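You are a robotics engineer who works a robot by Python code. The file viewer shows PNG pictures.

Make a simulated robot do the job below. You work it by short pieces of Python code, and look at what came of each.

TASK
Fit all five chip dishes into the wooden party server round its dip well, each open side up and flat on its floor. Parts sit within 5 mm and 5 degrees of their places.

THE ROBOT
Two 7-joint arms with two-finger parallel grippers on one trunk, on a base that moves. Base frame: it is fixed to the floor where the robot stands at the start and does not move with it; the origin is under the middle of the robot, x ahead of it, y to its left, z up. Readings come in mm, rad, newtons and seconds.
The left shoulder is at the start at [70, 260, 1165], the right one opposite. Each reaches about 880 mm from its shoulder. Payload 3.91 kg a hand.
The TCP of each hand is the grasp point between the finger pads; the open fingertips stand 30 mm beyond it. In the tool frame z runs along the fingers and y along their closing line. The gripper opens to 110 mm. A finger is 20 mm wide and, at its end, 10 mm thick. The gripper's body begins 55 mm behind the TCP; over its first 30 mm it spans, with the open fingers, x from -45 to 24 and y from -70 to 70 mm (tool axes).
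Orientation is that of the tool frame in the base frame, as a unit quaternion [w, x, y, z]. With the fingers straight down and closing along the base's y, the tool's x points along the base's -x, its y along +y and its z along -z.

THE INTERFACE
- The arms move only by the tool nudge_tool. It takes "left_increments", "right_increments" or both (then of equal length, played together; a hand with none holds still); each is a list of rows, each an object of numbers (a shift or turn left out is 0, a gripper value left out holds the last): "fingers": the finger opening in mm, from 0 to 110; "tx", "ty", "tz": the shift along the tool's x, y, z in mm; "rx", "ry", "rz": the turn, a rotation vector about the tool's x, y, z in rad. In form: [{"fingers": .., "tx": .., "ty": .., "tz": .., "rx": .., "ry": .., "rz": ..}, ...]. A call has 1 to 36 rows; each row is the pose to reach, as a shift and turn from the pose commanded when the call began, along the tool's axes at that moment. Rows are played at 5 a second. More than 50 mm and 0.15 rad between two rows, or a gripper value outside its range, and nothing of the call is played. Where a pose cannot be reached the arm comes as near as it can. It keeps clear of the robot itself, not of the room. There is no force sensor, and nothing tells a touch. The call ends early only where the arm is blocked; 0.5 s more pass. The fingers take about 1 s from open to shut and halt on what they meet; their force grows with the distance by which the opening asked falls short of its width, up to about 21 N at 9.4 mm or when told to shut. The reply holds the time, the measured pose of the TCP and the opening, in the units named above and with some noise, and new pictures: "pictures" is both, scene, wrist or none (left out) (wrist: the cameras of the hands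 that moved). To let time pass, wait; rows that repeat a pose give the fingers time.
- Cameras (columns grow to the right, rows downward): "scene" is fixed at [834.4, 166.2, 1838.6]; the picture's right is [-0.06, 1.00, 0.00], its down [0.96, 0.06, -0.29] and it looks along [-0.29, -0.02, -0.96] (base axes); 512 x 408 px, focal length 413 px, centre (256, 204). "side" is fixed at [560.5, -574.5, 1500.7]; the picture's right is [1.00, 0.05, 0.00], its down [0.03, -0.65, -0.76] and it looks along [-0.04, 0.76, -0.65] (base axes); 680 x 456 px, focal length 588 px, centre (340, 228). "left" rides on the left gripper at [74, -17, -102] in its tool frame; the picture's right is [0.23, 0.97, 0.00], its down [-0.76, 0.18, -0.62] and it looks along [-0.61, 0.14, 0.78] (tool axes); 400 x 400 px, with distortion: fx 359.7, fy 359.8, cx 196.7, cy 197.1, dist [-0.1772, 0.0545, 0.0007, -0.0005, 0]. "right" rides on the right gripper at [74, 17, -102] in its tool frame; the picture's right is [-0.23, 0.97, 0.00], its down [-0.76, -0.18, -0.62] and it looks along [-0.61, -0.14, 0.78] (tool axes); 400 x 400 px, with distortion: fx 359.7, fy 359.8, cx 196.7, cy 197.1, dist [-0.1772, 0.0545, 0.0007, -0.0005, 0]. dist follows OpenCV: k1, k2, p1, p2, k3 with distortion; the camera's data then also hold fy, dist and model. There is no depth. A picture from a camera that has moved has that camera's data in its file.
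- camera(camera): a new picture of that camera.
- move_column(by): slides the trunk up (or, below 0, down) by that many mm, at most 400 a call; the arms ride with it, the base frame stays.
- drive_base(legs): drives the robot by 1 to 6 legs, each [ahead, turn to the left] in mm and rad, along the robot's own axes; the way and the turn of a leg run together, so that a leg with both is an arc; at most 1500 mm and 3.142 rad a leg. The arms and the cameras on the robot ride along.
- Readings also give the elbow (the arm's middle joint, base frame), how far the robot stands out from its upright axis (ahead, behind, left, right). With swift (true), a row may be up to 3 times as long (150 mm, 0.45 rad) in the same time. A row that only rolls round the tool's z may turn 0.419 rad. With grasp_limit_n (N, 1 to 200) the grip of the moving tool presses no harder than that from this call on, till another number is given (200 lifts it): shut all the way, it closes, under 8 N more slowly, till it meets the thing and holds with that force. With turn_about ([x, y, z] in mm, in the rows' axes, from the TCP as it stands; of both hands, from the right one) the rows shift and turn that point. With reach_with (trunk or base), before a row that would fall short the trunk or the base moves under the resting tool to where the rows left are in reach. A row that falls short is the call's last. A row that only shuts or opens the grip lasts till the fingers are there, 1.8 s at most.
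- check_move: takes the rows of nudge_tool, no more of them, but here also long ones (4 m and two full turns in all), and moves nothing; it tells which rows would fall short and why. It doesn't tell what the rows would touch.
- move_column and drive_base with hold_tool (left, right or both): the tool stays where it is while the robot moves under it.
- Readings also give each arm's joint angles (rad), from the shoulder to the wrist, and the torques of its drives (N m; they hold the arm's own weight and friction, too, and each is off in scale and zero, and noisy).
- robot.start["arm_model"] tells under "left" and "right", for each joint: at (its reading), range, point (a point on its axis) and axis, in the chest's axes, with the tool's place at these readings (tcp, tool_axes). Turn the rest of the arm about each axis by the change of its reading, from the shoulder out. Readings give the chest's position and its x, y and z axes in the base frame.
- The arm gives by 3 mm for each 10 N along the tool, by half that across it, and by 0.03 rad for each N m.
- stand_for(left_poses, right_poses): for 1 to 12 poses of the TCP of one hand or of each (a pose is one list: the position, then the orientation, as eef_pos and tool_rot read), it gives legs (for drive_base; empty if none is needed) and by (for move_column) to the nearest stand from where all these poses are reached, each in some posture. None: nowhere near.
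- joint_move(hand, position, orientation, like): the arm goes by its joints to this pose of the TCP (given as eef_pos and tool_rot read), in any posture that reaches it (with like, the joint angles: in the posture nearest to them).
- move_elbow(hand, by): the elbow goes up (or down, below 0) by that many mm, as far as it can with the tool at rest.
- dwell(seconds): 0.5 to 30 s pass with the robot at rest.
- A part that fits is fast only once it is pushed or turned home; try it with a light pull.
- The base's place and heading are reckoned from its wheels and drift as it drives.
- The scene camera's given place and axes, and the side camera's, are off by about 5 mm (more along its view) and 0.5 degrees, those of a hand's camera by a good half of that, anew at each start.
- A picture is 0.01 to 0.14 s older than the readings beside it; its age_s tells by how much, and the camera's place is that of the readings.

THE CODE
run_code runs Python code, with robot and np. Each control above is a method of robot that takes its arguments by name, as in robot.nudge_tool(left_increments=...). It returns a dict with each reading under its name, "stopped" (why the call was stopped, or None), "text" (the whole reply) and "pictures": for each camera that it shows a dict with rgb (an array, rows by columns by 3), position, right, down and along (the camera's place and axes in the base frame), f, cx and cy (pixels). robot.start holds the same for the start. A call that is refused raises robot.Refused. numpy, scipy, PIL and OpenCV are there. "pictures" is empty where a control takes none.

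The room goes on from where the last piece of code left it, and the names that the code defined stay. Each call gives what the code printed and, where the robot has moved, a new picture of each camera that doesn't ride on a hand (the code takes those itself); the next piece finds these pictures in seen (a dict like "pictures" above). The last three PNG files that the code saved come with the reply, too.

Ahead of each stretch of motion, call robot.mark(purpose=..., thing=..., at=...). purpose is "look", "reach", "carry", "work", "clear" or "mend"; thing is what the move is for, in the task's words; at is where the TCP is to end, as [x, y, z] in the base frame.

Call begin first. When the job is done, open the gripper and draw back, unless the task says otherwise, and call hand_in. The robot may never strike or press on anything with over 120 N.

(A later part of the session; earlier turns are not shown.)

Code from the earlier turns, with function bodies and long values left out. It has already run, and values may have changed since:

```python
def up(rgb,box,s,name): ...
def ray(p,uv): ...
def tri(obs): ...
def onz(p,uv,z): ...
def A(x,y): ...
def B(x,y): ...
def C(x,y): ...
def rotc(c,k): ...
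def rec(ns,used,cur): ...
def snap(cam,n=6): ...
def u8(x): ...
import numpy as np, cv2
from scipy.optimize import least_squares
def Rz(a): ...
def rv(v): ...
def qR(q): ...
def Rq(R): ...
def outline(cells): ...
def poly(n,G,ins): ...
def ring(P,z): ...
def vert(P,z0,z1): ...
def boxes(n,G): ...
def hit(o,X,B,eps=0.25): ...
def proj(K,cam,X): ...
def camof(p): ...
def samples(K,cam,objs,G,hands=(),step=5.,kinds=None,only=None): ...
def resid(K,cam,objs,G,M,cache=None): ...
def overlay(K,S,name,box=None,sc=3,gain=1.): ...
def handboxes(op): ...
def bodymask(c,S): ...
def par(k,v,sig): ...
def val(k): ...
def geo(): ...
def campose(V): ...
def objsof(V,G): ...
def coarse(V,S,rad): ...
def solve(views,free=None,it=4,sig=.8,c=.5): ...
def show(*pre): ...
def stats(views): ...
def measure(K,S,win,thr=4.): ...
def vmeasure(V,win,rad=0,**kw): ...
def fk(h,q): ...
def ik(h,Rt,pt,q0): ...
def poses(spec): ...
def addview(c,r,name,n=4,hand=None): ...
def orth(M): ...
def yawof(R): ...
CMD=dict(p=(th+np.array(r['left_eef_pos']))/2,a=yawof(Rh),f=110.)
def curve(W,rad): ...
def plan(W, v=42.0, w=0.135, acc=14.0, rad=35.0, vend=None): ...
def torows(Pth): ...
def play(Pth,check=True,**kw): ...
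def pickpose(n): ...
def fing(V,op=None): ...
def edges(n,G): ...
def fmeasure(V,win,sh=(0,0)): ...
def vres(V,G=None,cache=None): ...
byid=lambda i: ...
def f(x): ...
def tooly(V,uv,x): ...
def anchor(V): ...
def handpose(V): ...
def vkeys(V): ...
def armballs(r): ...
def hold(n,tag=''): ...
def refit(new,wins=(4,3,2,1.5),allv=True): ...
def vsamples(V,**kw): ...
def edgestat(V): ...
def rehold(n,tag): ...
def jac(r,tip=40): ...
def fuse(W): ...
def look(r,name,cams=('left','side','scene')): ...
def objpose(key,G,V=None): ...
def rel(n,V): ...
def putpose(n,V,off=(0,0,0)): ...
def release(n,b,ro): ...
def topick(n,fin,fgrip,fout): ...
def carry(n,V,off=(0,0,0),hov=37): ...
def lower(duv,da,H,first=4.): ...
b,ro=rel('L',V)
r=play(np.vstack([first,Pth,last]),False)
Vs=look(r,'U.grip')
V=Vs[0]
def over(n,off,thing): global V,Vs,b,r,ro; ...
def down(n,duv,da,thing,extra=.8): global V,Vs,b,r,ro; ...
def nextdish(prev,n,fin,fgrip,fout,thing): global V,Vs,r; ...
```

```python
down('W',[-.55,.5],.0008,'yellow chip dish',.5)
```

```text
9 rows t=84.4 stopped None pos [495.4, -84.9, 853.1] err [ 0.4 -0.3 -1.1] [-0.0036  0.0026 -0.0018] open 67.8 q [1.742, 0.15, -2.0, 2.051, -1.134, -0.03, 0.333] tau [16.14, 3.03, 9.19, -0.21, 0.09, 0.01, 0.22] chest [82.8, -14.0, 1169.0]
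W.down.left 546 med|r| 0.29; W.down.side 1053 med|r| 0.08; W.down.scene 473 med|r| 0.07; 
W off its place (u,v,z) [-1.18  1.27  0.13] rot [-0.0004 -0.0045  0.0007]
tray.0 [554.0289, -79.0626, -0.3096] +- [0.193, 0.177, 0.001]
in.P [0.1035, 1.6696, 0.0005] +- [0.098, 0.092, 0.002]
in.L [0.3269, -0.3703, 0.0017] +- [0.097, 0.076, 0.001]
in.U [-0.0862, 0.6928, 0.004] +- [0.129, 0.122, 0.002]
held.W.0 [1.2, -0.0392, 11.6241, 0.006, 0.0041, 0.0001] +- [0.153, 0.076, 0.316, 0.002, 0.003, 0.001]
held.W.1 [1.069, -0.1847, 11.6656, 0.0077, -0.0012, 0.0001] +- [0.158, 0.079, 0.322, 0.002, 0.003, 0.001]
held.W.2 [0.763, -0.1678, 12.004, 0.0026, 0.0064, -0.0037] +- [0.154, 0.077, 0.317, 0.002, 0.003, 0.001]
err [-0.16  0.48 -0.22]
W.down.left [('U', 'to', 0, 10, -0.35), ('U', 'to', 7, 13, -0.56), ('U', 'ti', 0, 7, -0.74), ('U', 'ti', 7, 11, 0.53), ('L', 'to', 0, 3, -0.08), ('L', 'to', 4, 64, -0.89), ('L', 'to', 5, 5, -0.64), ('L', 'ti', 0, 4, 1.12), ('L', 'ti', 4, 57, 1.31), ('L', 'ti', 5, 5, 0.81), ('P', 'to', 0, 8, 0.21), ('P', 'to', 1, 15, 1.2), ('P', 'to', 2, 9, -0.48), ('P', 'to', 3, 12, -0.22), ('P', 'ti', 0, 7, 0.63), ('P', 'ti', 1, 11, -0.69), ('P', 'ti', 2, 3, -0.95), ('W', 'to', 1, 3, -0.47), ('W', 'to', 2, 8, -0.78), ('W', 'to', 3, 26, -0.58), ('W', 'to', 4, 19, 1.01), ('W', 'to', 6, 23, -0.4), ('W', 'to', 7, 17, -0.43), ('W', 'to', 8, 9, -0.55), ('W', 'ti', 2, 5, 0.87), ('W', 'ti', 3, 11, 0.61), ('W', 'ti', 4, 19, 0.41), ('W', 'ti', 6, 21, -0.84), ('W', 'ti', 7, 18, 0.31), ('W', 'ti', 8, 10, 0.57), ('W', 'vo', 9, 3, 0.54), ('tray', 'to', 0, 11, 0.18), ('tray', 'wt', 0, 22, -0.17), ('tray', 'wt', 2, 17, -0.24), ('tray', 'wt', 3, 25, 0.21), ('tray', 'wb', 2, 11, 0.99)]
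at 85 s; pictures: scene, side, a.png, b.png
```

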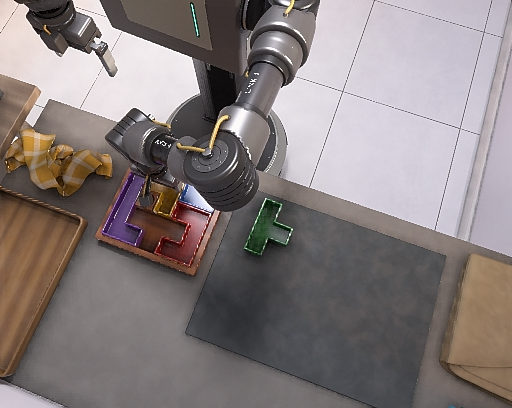

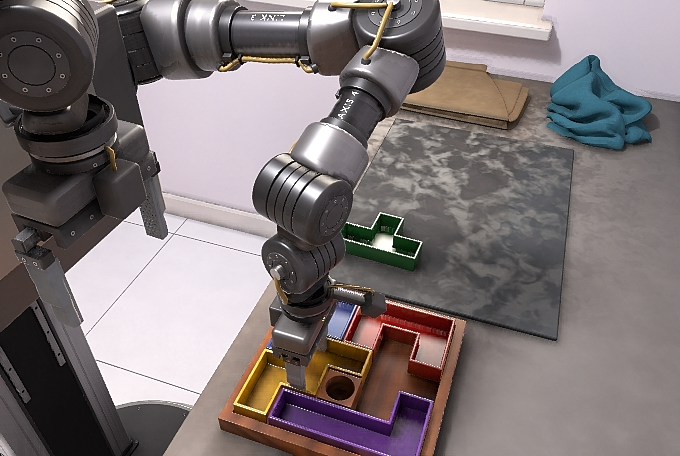

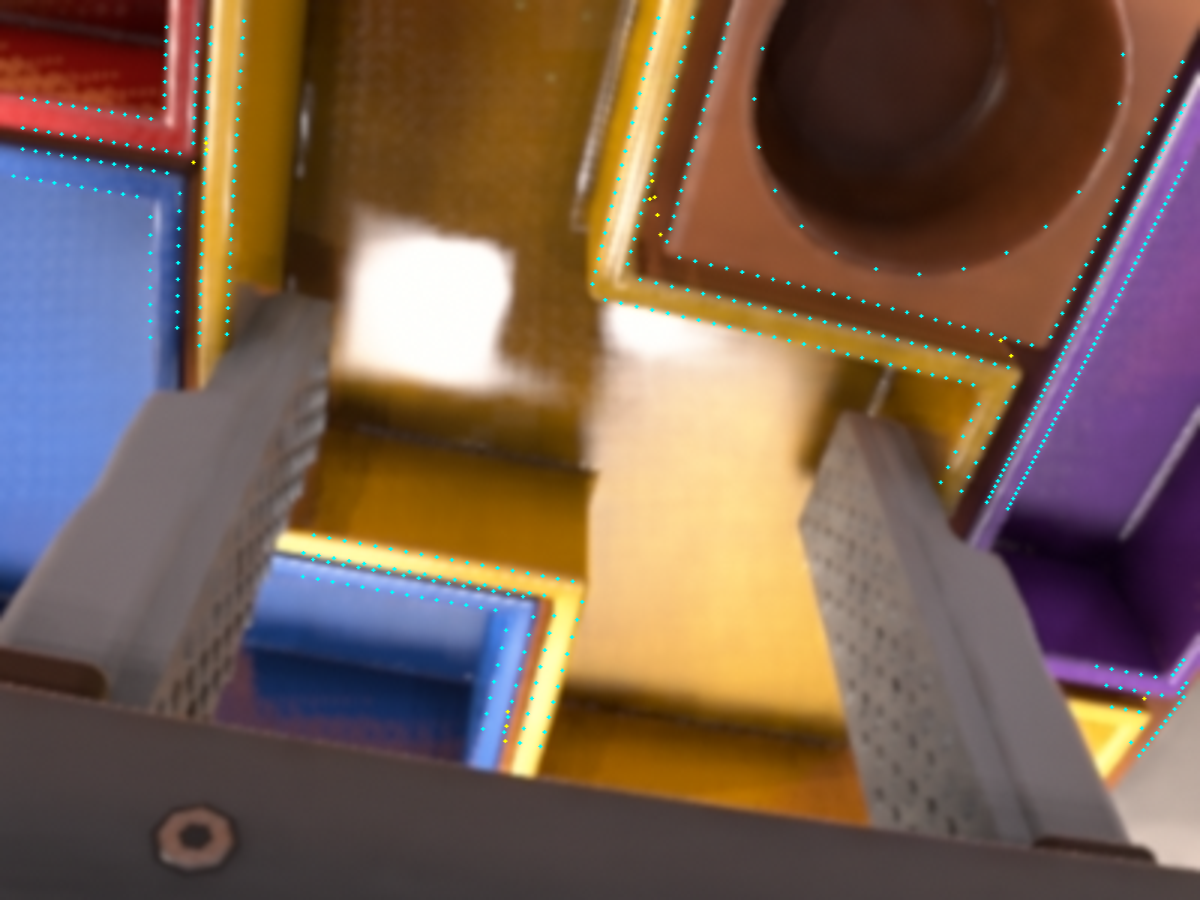

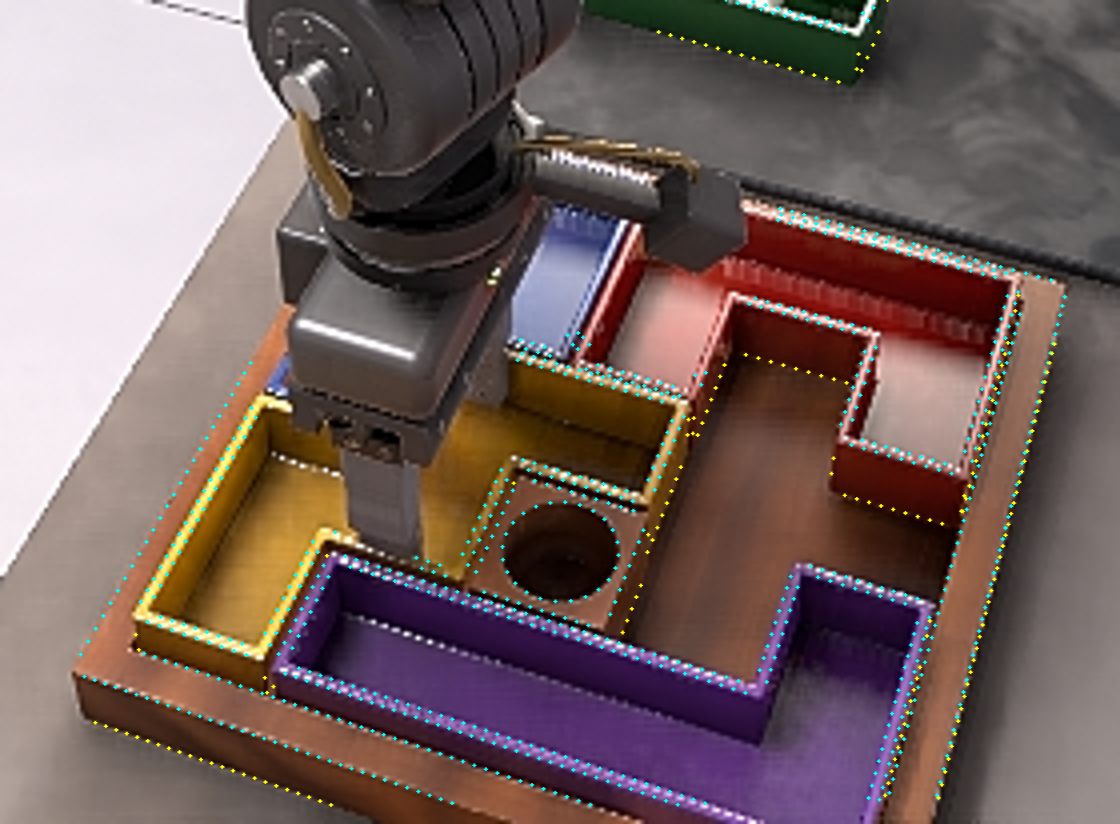

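```python
nextdish('W','T',54,77,54,'green chip dish')
```

```text
[[495.  -84.6 854.2  -3.5  54. ]
 [495.  -84.6 860.9  -3.5  54. ]
 [495.  -84.6 879.7  -3.5  54. ]
 [497.7 -77.7 908.7  -3.5  54. ]
 [511.2 -42.2 916.9  -3.5  54. ]
 [525.7  -4.5 917.6  -3.5  54. ]
 [540.2  33.3 918.2  -3.5  54. ]
 [554.6  71.1 918.8  -3.5  54. ]
 [569.1 108.9 919.5  -3.5  54. ]
 [583.1 145.6 920.1  -3.5  54. ]
 [595.1 176.9 919.5  -3.5  54. ]
 [601.7 194.  901.   -3.5  54. ]
 [602.  195.  879.5  -3.5  54. ]
 [602.  195.  864.   -3.5  54. ]
 [602.  195.  854.5  -3.5  54. ]
 [602.  195.  850.9  -3.5  54. ]
 [602.  195.  850.9  -3.5  77. ]]
check: every row is in reach
17 rows t=95.4 stopped None pos [603.3, 193.9, 852.4] err [ 1.3 -1.1  1.5] [ 0.0046  0.0032 -0.0017] open 67.8 q [1.819, 0.972, -2.169, 2.122, -1.168, -0.077, -0.469] tau [12.74, -2.74, 8.79, 0.55, 0.08, -0.09, 0.2] chest [82.8, -14.8, 1171.9]
T.grip.left 274 med|r| 0.19; T.grip.side 1388 med|r| 0.08; T.grip.scene 716 med|r| 0.07; 
tray.0 [554.0327, -79.0652, -0.3096] +- [0.192, 0.175, 0.001]
G.hs [13.81] +- [0.087]
in.P [0.0924, 1.6756, 0.0005] +- [0.092, 0.089, 0.002]
in.L [0.3221, -0.3692, 0.0016] +- [0.092, 0.072, 0.001]
in.U [-0.0927, 0.6959, 0.0039] +- [0.116, 0.11, 0.002]
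in.W [-1.1455, 1.387, 0.0007] +- [0.201, 0.189, 0.003]
held.T.0 [-1.2283, -0.2301, 11.5636, 0.0057, 0.0037, 0.001] +- [0.158, 0.088, 0.319, 0.003, 0.002, 0.001]
err [ 0.99 -1.04  0.83]
T.grip.left [('T', 'to', 1, 22, -0.49), ('T', 'to', 2, 28, -0.74), ('T', 'to', 3, 5, -0.11), ('T', 'to', 4, 17, -0.43), ('T', 'to', 5, 6, -0.83), ('T', 'to', 7, 30, -0.0), ('T', 'ti', 0, 6, 0.03), ('T', 'ti', 1, 22, -0.93), ('T', 'ti', 2, 17, 1.7), ('T', 'ti', 3, 3, -0.27), ('T', 'ti', 4, 19, -0.26), ('T', 'ti', 5, 7, -0.41), ('T', 'ti', 7, 29, 0.5), ('T', 'bo', 1, 16, 0.14), ('T', 'bo', 2, 23, 0.24), ('T', 'bo', 5, 6, 0.3), ('T', 'vo', 2, 5, -0.15), ('T', 'vo', 3, 4, 1.76), ('tray', 'bo', 2, 6, 0.15)]
at 96 s; pictures: scene, side, a.png, b.png
```

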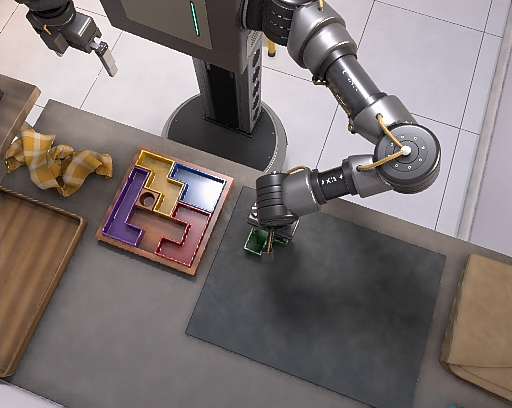

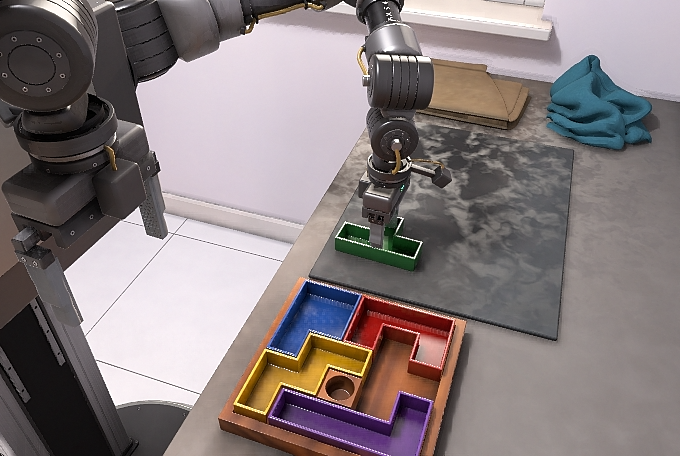

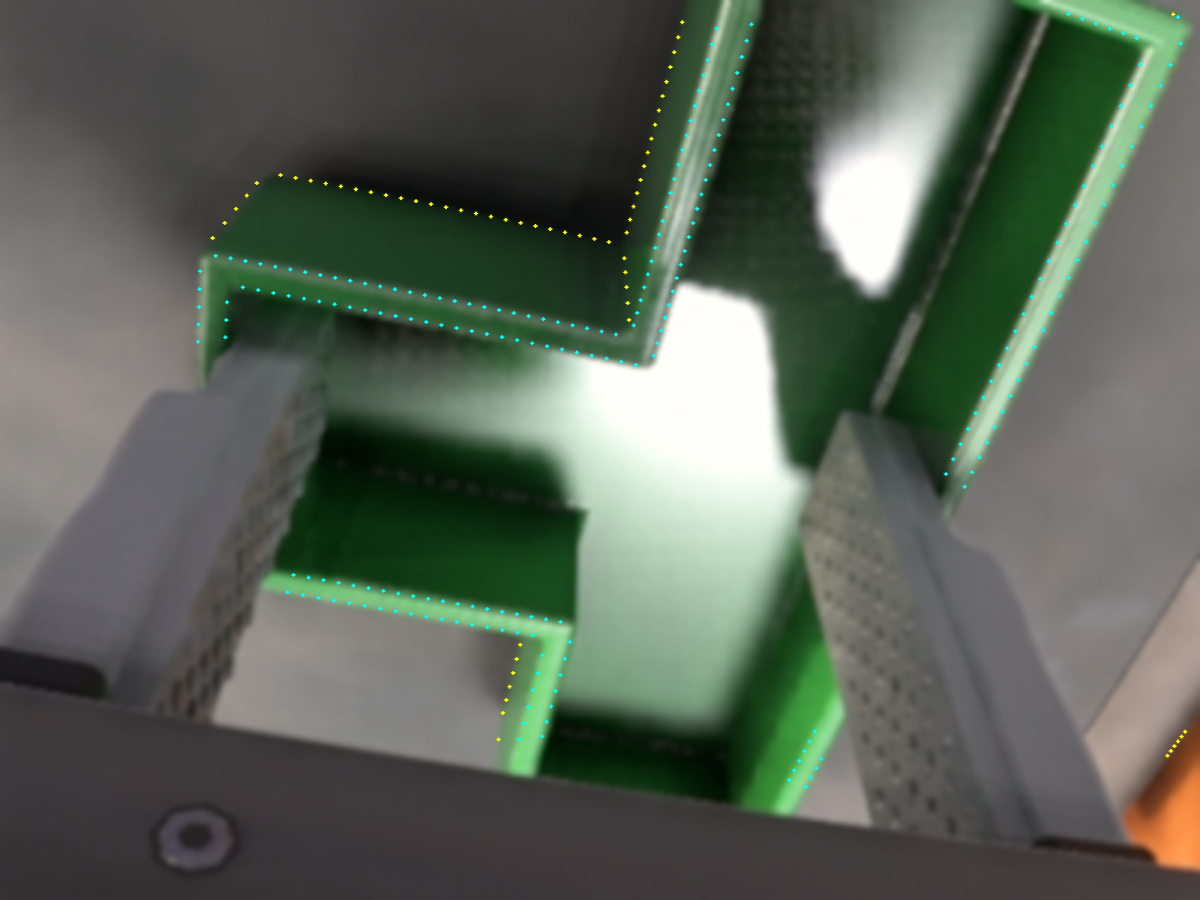

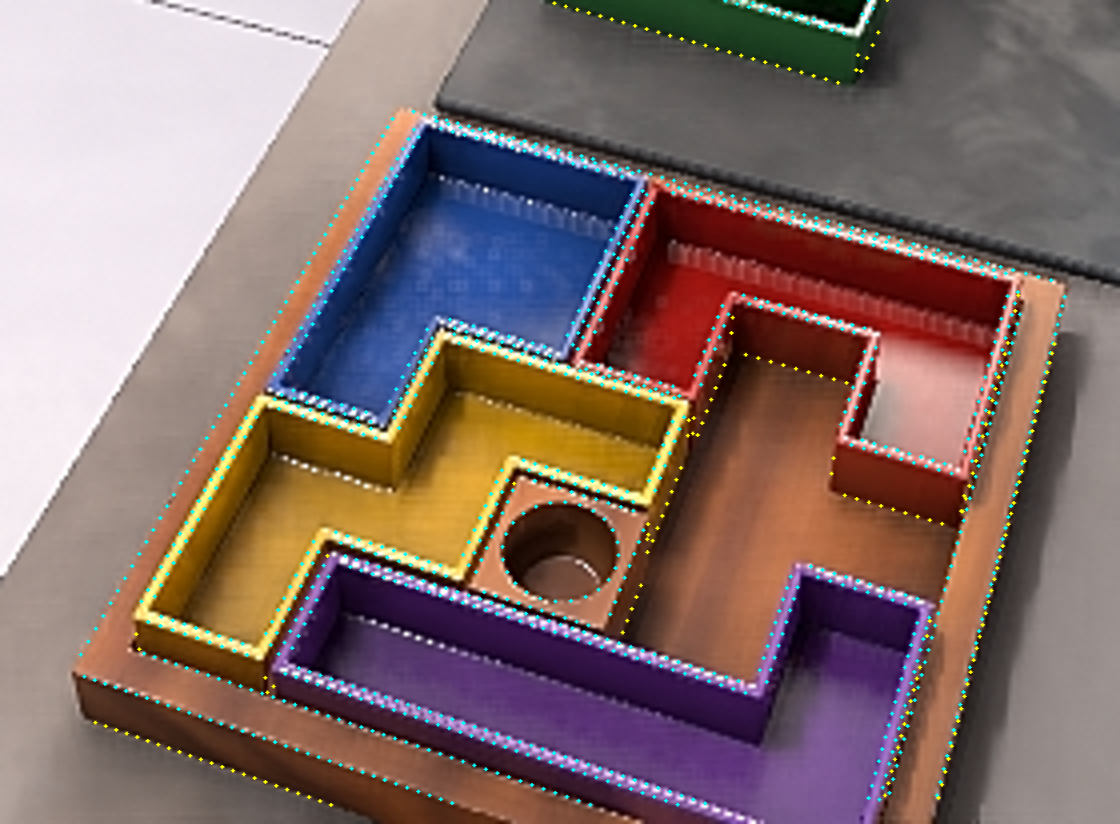

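```python
over('T',(0.,.15,.002),'green chip dish')
```

```text
put at [ 621.71 -101.95  853.43   -5.02] -287.6
check: every row is in reach
18 rows t=101.8 stopped None pos [621.7, -104.1, 889.8] err [-0.  -2.2 -0.6] [0.002  0.004  0.0028] open 67.8 q [1.841, 0.175, -2.094, 1.634, -1.082, 0.241, -1.641] tau [19.31, 3.13, 9.79, -2.08, 0.0, -0.04, 0.26] chest [84.0, -14.7, 1167.9]
T.over.left 464 med|r| 0.30; T.over.side 1026 med|r| 0.07; T.over.scene 255 med|r| 0.09; 
T off its place (u,v,z) [ 1.00e-02 -1.83e+00  3.77e+01] rot [-0.0047  0.0025  0.0037]
tray.0 [554.0502, -78.9858, -0.3097] +- [0.177, 0.164, 0.001]
in.P [0.1333, 1.6671, -0.0] +- [0.087, 0.083, 0.001]
in.L [0.4456, -0.3864, 0.0009] +- [0.08, 0.061, 0.001]
in.U [-0.0453, 0.6803, 0.0037] +- [0.109, 0.105, 0.002]
in.W [-1.0994, 1.4411, 0.001] +- [0.154, 0.105, 0.002]
held.T.0 [-1.1711, -0.2324, 11.4783, 0.0065, 0.0039, 0.0011] +- [0.148, 0.087, 0.309, 0.003, 0.002, 0.001]
held.T.1 [-1.3629, -0.4002, 11.3359, 0.0011, 0.0056, 0.0018] +- [0.141, 0.089, 0.31, 0.003, 0.003, 0.001]
h.T.over.left [-0.0252, -0.5304, 0.6492, -0.0006, -0.0008, 0.0] +- [0.211, 0.236, 0.238, 0.001, 0.001, 0.001]
err [-0.34 -1.8   0.5 ] 0.002446311450086114
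T.over.left [('T', 'to', 1, 22, 0.44), ('T', 'to', 2, 28, -0.97), ('T', 'to', 3, 5, -0.27), ('T', 'to', 4, 16, -0.42), ('T', 'to', 7, 29, -0.61), ('T', 'ti', 0, 6, 0.8), ('T', 'ti', 1, 24, -0.12), ('T', 'ti', 2, 27, 0.86), ('T', 'ti', 3, 3, 0.86), ('T', 'ti', 4, 19, -1.64), ('T', 'ti', 5, 7, 0.1), ('T', 'ti', 7, 17, -1.15), ('T', 'bo', 1, 16, -0.49), ('T', 'bo', 2, 23, -0.3), ('T', 'bo', 5, 6, 0.01), ('T', 'vo', 2, 3, -0.76), ('T', 'vo', 3, 5, 0.37), ('U', 'to', 3, 5, -0.15), ('U', 'ti', 3, 6, -1.8), ('U', 'ti', 5, 4, 0.29), ('L', 'to', 1, 13, -0.53), ('L', 'to', 2, 21, -0.68), ('L', 'to', 3, 14, -0.28), ('L', 'ti', 1, 11, 0.57), ('L', 'ti', 2, 13, 0.67), ('L', 'ti', 3, 7, 1.26), ('P', 'to', 2, 8, -0.47), ('P', 'ti', 2, 8, 0.17), ('W', 'to', 4, 11, -0.4), ('W', 'to', 6, 9, -0.61), ('W', 'ti', 4, 12, 0.24), ('W', 'ti', 6, 9, 0.33), ('tray', 'to', 1, 29, 0.41), ('tray', 'wt', 2, 10, 0.01)]
at 102 s; pictures: scene, side, a.png, b.png
```

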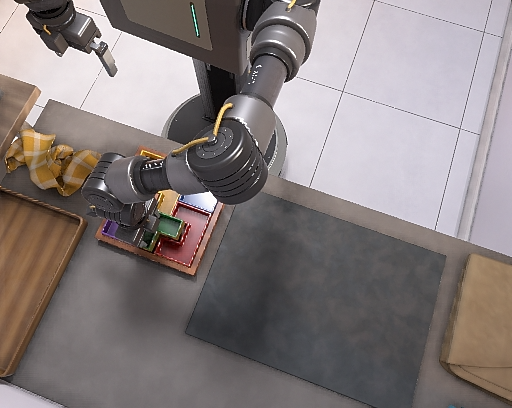

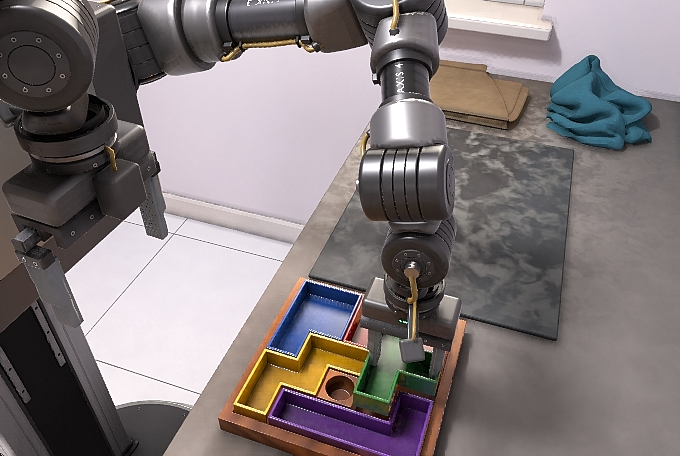

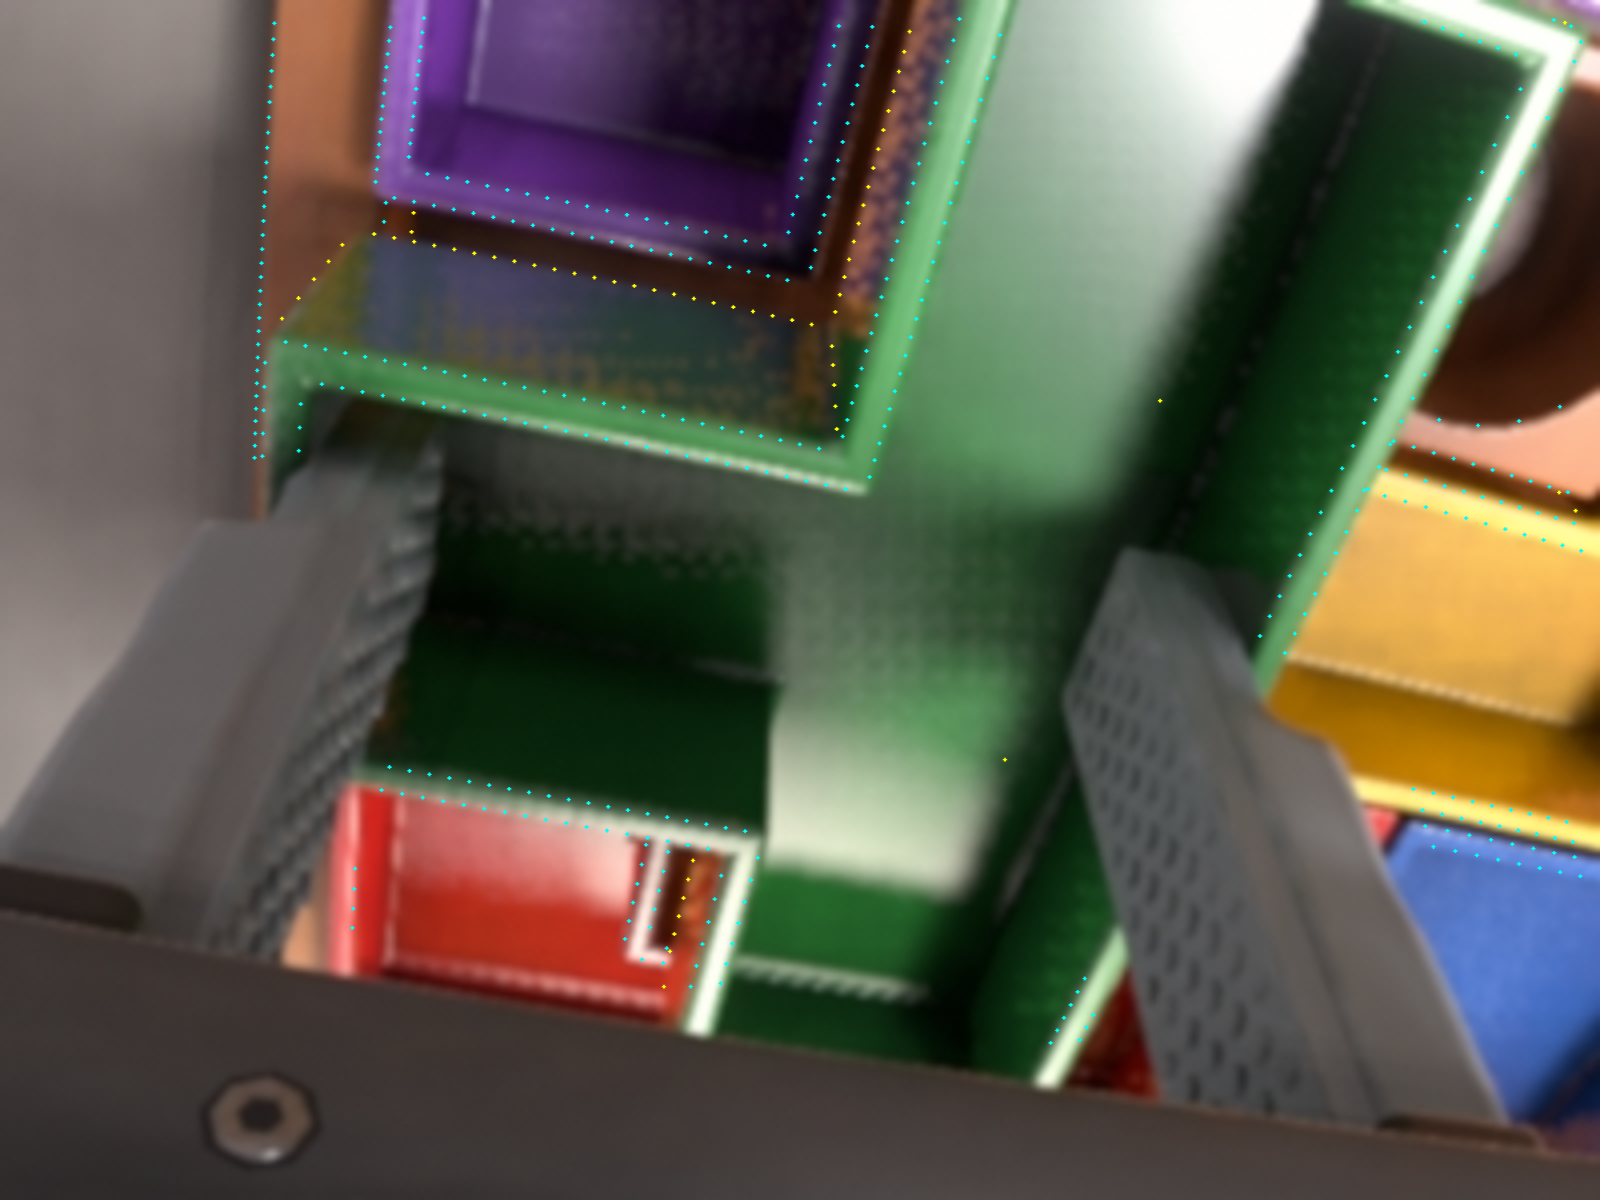

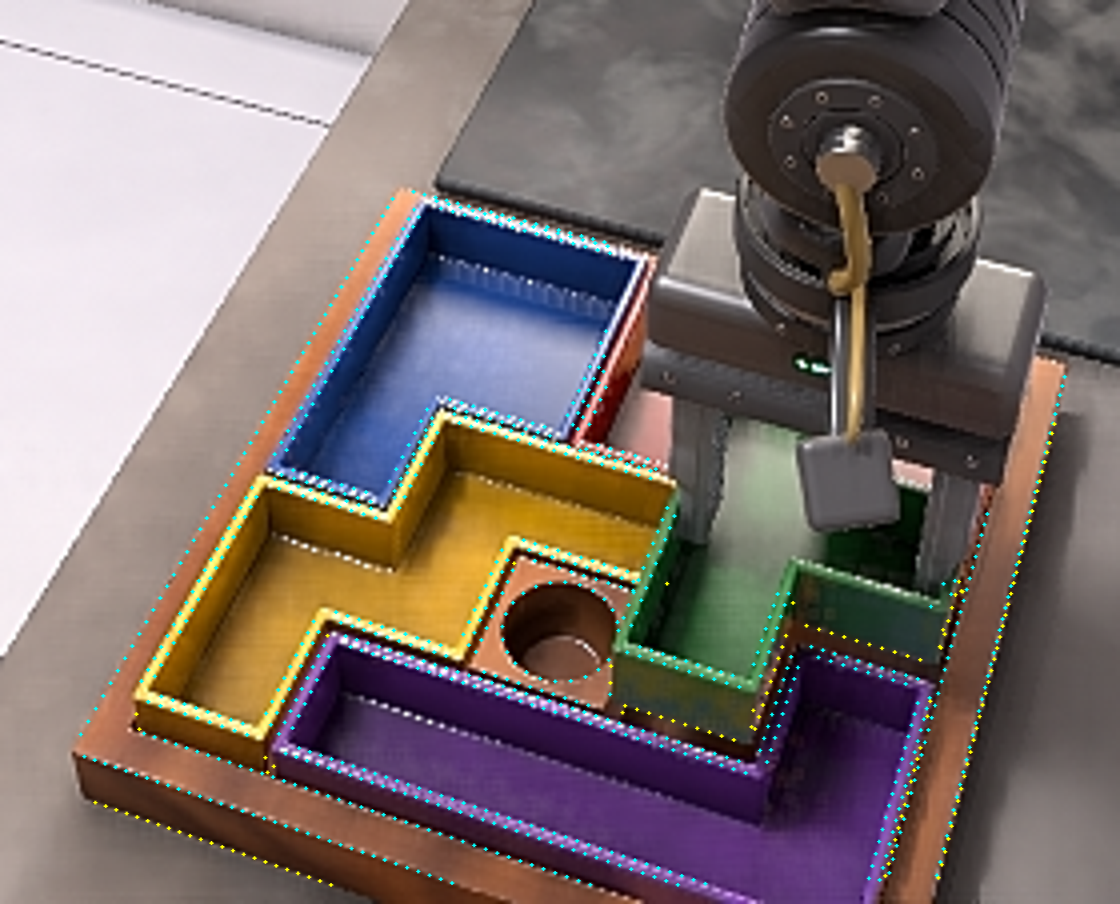

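```python
down('T',[0.,.95],-.001,'green chip dish',1.)
```

```text
9 rows t=104.3 stopped None pos [622.9, -101.8, 852.8] err [ 0.9 -0.8  1.1] [ 0.0028 -0.0004  0.0038] open 67.8 q [1.772, 0.169, -2.122, 1.604, -1.049, 0.182, -1.658] tau [17.26, 1.34, 7.63, -1.78, 0.07, 0.12, 0.22] chest [82.2, -15.0, 1168.8]
T.down.left 526 med|r| 0.27; T.down.side 969 med|r| 0.07; T.down.scene 224 med|r| 0.09; 
T off its place (u,v,z) [0.55 2.26 0.82] rot [ 0.0223 -0.0031  0.0015]
tray.0 [554.0567, -79.0179, -0.3098] +- [0.166, 0.156, 0.001]
in.P [0.1593, 1.6311, -0.0005] +- [0.083, 0.08, 0.001]
in.L [0.5297, -0.4082, 0.0006] +- [0.07, 0.053, 0.001]
in.U [-0.0459, 0.6345, 0.0037] +- [0.101, 0.09, 0.001]
in.W [-1.097, 1.3846, 0.0012] +- [0.107, 0.088, 0.002]
held.T.0 [-1.1829, -0.2391, 11.5047, 0.0065, 0.0034, 0.0012] +- [0.142, 0.085, 0.301, 0.003, 0.002, 0.001]
held.T.1 [-1.3911, -0.4266, 11.3622, -0.0001, 0.0052, 0.0015] +- [0.136, 0.087, 0.304, 0.003, 0.003, 0.001]
held.T.2 [-1.3944, -0.1924, 10.6949, 0.0025, -0.0189, 0.0048] +- [0.136, 0.094, 0.306, 0.003, 0.003, 0.002]
err [0.89 0.2  1.72]
T.down.left [('T', 'to', 1, 23, 0.24), ('T', 'to', 2, 28, -0.7), ('T', 'to', 3, 5, -0.39), ('T', 'to', 4, 17, 1.59), ('T', 'to', 5, 5, 1.39), ('T', 'to', 7, 29, -0.49), ('T', 'ti', 0, 6, 0.47), ('T', 'ti', 1, 24, -0.94), ('T', 'ti', 2, 27, 0.67), ('T', 'ti', 3, 3, -0.82), ('T', 'ti', 4, 19, 0.15), ('T', 'ti', 5, 7, -0.57), ('T', 'ti', 7, 21, 0.15), ('U', 'to', 3, 5, 1.18), ('U', 'to', 4, 16, 1.0), ('U', 'ti', 3, 4, -0.59), ('U', 'ti', 4, 15, 0.15), ('L', 'to', 1, 39, -0.54), ('L', 'to', 2, 27, -0.76), ('L', 'to', 3, 20, 0.33), ('L', 'ti', 1, 27, 0.31), ('L', 'ti', 2, 23, 0.89), ('L', 'ti', 3, 18, 0.34), ('W', 'to', 4, 9, -0.35), ('W', 'to', 5, 4, -0.21), ('W', 'to', 6, 4, -0.37), ('W', 'ti', 4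, 9, 0.52), ('W', 'ti', 5, 3, 0.22), ('W', 'ti', 6, 4, 0.89), ('tray', 'to', 1, 32, 0.14), ('tray', 'wt', 1, 22, 0.18), ('tray', 'wt', 2, 9, -0.15)]
at 105 s; pictures: scene, side, a.png, b.png
```

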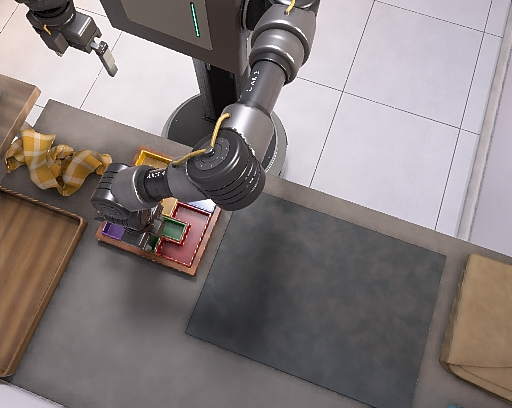

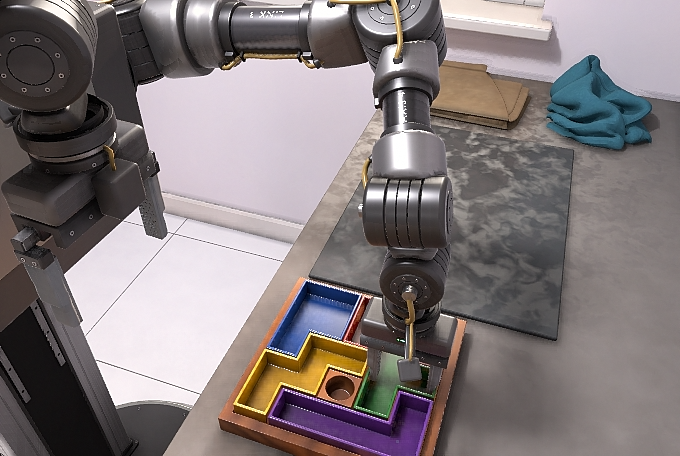

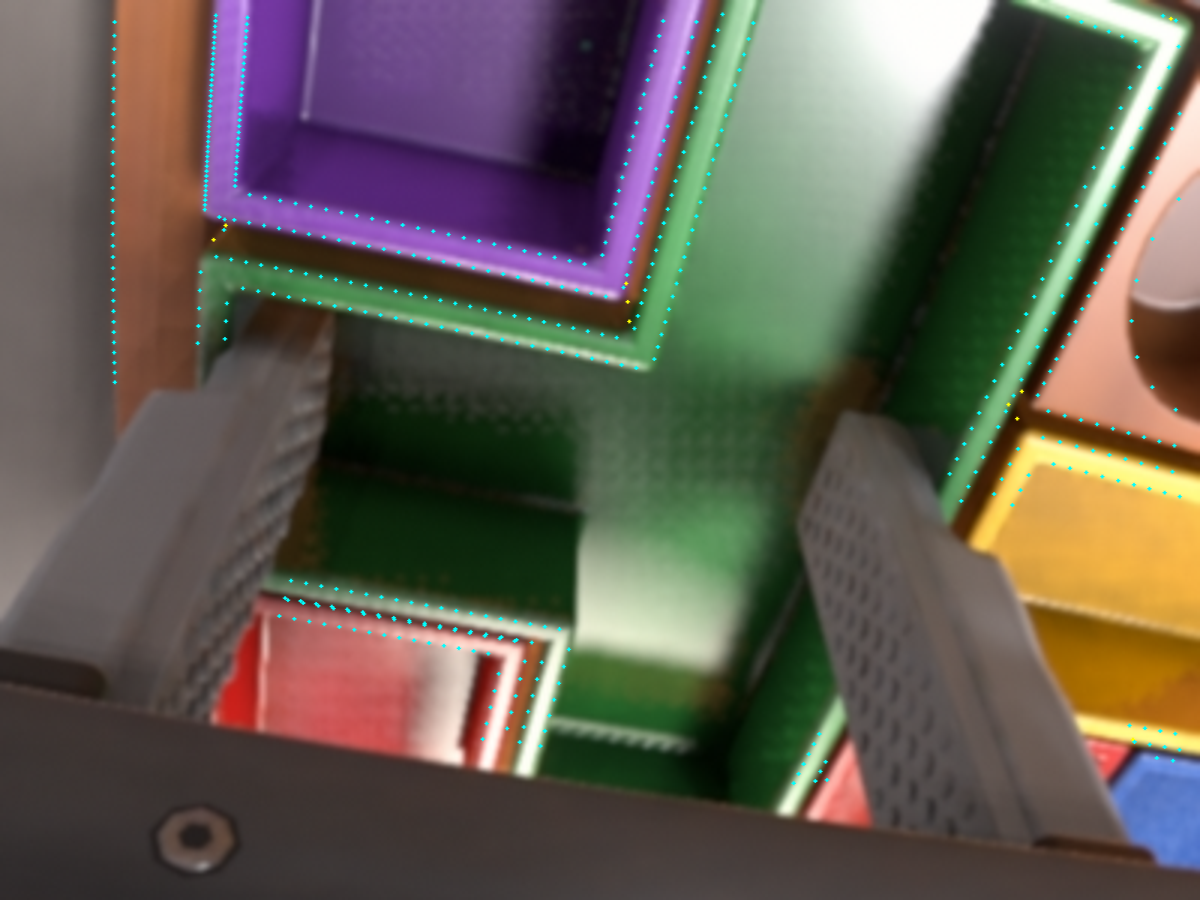

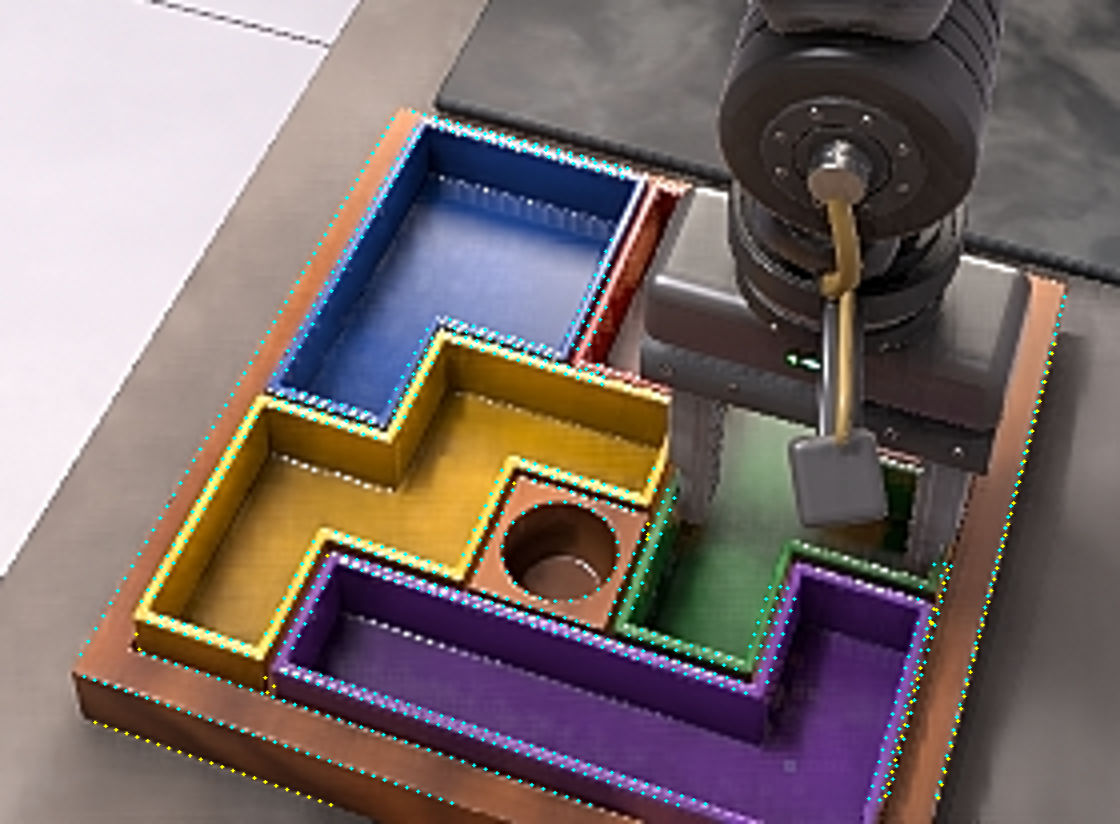

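```python
p=np.r_[CMD['p'],CMD['a']]; keep=dict(CMD); CMD['f']=54
Pth=plan([[*p[:2],p[2]+85,p[3],54],[600,150,1030,p[3]+.5,54]],rad=45,acc=13,vend=10); CMD.update(keep)
i0=int(np.argmax(Pth[:,2]>p[2]+45))+1; Pth[:,4]=54+56*np.clip((np.arange(len(Pth))-i0+1)/5,0,1)
A_=np.vstack([[*p,54],Pth]); print(A_.round(1))
c=play(A_,'only'); assert 'every row is in reach' in c['text']
release('T',np.array([.5,1.5,0]),np.array([0,0,.002]))
robot.mark(purpose='clear',thing='green chip dish',at=[600,150,1030])
r=play(A_,False)
Vs=look(r,'end'); refit(Vs,(3,2,1.5)); show('in.','tray')
# check each dish for height and tilt, with a free pose
G=geo()
for n in 'PLUWT':
    def f(x):
        out=[]
        for W in Vs[1:]:
            O=objsof(W,G); R,t=O[n]; O[n]=(R@rv(x[3:]),t+R@x[:3]); M=[s for s in W['M'] if s['n']==n]
            sg=np.concatenate([s['w']*{'to':1,'ti':-1}.get(s['kind'],0) for s in M])
            out.append(resid(W['K'],campose(W),O,G,M)+sg*val('bias.'+W['cam'])[0])
        return np.concatenate(out)
    s_=least_squares(f,np.zeros(6),loss='soft_l1',f_scale=.3,x_scale=[1,1,1,.01,.01,.01]); print(n,'extra shift',s_.x[:3].round(2),'tilt deg',np.degrees(s_.x[3:]).round(2))
overlay(Vs[1]['K'],[],'a.png',(200,250,480,456),4);overlay(Vs[2]['K'],[],'b.png',(80,130,260,290),6);
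```

```text
[[ 6.2200e+02 -1.0100e+02  8.5170e+02 -5.0000e+00  5.4000e+01]
 [ 6.2200e+02 -1.0100e+02  8.5860e+02 -5.0000e+00  5.4000e+01]
 [ 6.2200e+02 -1.0100e+02  8.7810e+02 -5.0000e+00  5.4000e+01]
 [ 6.2180e+02 -9.9100e+01  9.0990e+02 -5.0000e+00  5.4000e+01]
 [ 6.1990e+02 -7.6900e+01  9.4300e+02 -5.0000e+00  6.5200e+01]
 [ 6.1660e+02 -3.9400e+01  9.5960e+02 -4.9000e+00  7.6400e+01]
 [ 6.1320e+02 -9.0000e-01  9.7390e+02 -4.8000e+00  8.7600e+01]
 [ 6.0990e+02  3.7600e+01  9.8820e+02 -4.7000e+00  9.8800e+01]
 [ 6.0650e+02  7.5900e+01  1.0025e+03 -4.7000e+00  1.1000e+02]
 [ 6.0370e+02  1.0790e+02  1.0144e+03 -4.6000e+00  1.1000e+02]
 [ 6.0170e+02  1.3090e+02  1.0229e+03 -4.6000e+00  1.1000e+02]
 [ 6.0040e+02  1.4500e+02  1.0281e+03 -4.5000e+00  1.1000e+02]
 [ 6.0000e+02  1.5000e+02  1.0300e+03 -4.5000e+00  1.1000e+02]]
check: every row is in reach
13 rows t=110.1 stopped None pos [602.0, 148.8, 1029.8] err [ 2.  -1.2 -0.2] [ 0.0015 -0.0013 -0.0054] open 109.9 q [2.313, 0.834, -2.159, 2.196, -1.288, 0.377, -1.325] tau [12.29, -9.24, 9.06, -2.98, 0.1, -0.05, 0.21] chest [83.6, -15.5, 1167.9]
end.left 62 med|r| 0.21; end.side 1400 med|r| 0.08; end.scene 687 med|r| 0.08; 
tray.0 [554.0815, -79.0424, -0.3098] +- [0.164, 0.154, 0.001]
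in.P [0.1653, 1.634, -0.0006] +- [0.079, 0.077, 0.001]
in.L [0.5154, -0.4014, 0.0005] +- [0.068, 0.052, 0.001]
in.U [-0.0777, 0.6819, 0.0042] +- [0.096, 0.087, 0.001]
in.W [-1.0902, 1.3859, 0.0012] +- [0.097, 0.08, 0.001]
in.T [0.1505, 1.6138, 0.0059] +- [0.178, 0.237, 0.004]
P extra shift [-0.08  0.22 -0.07] tilt deg [ 0.18 -0.39 -0.25]
L extra shift [-0.21  0.09 -0.17] tilt deg [ 0.1  -0.05 -0.04]
U extra shift [-0.01  0.17  0.44] tilt deg [0.11 0.05 0.06]
W extra shift [-0.02  0.04 -0.11] tilt deg [-0.06 -0.04 -0.02]
T extra shift [-0.05  0.11 -0.19] tilt deg [ 0.03 -0.2  -0.01]
at 110 s; pictures: scene, side, a.png, b.png
```

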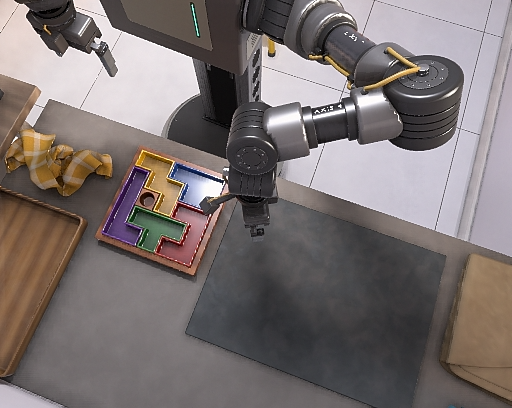

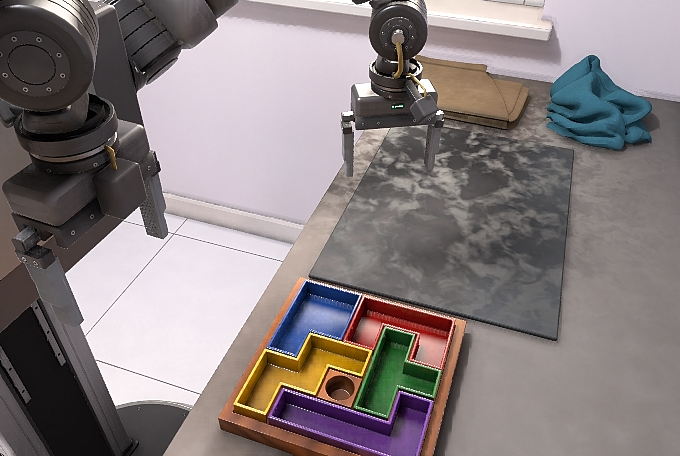

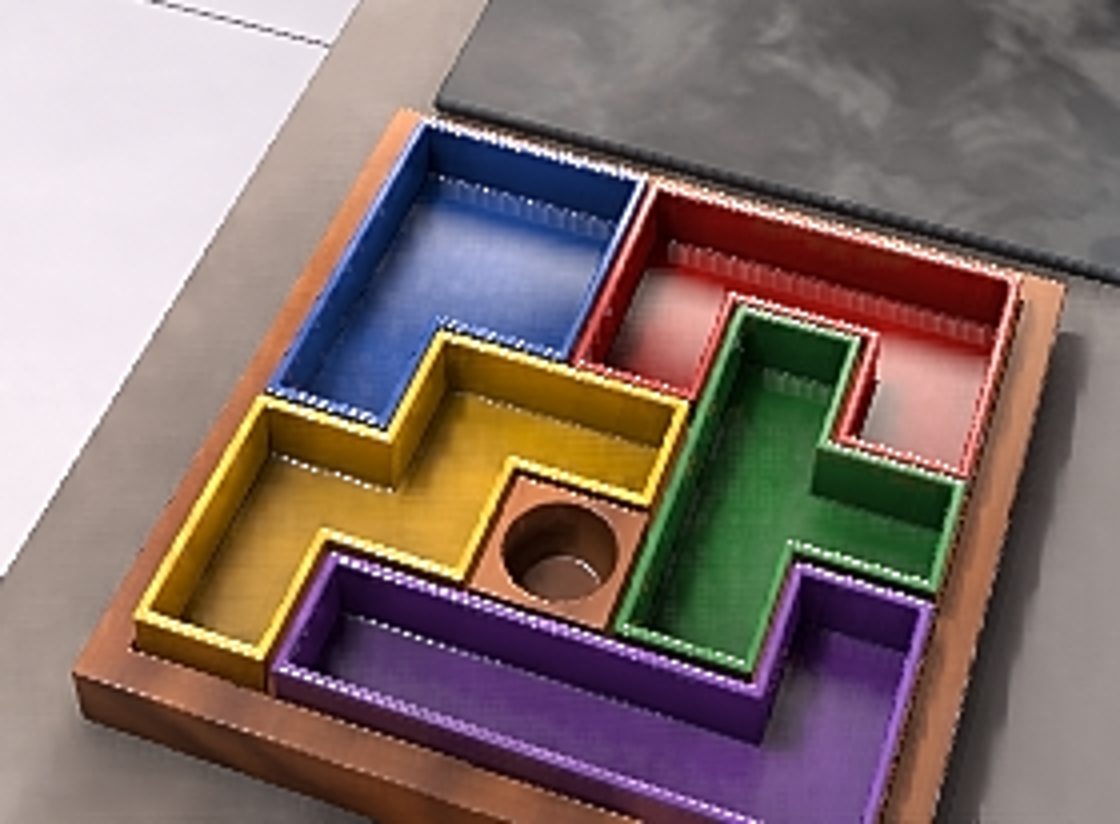

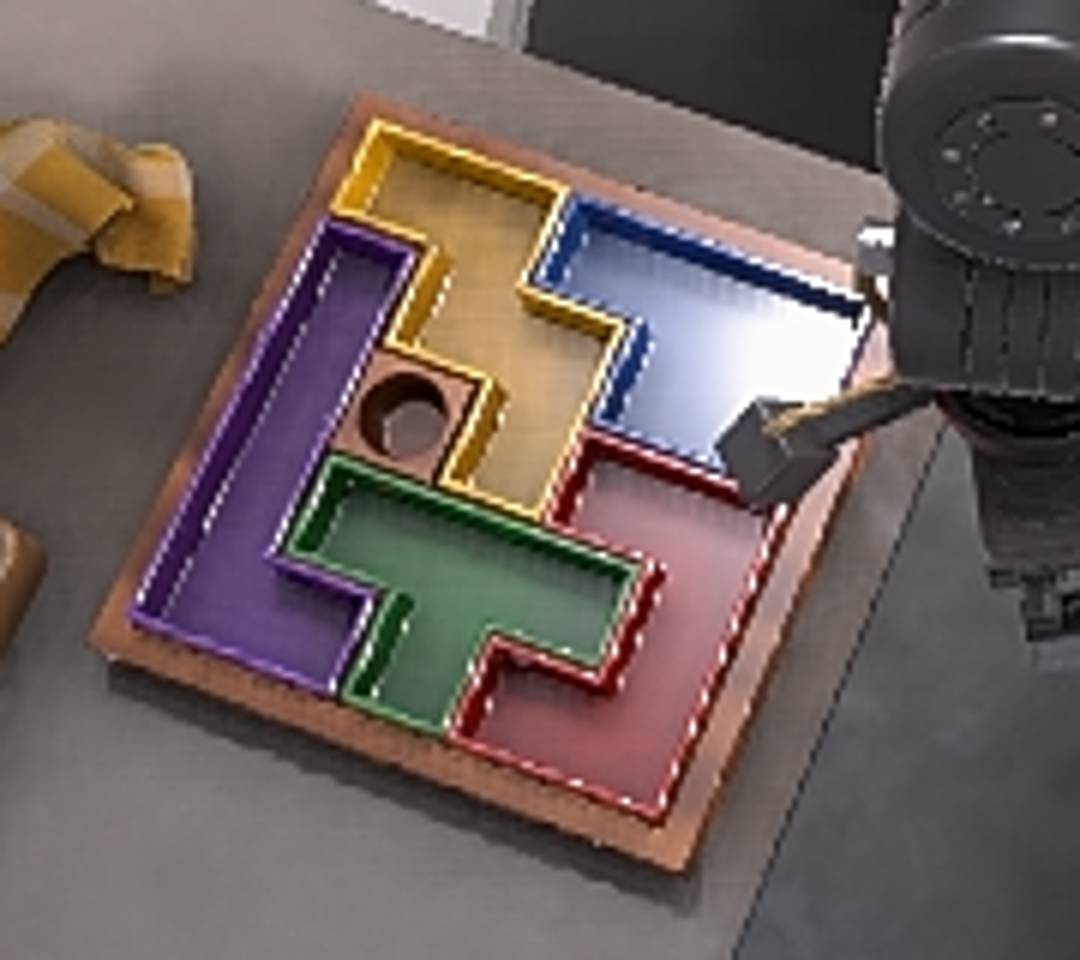

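Request:
hand_in()

```text
Handed in.
```

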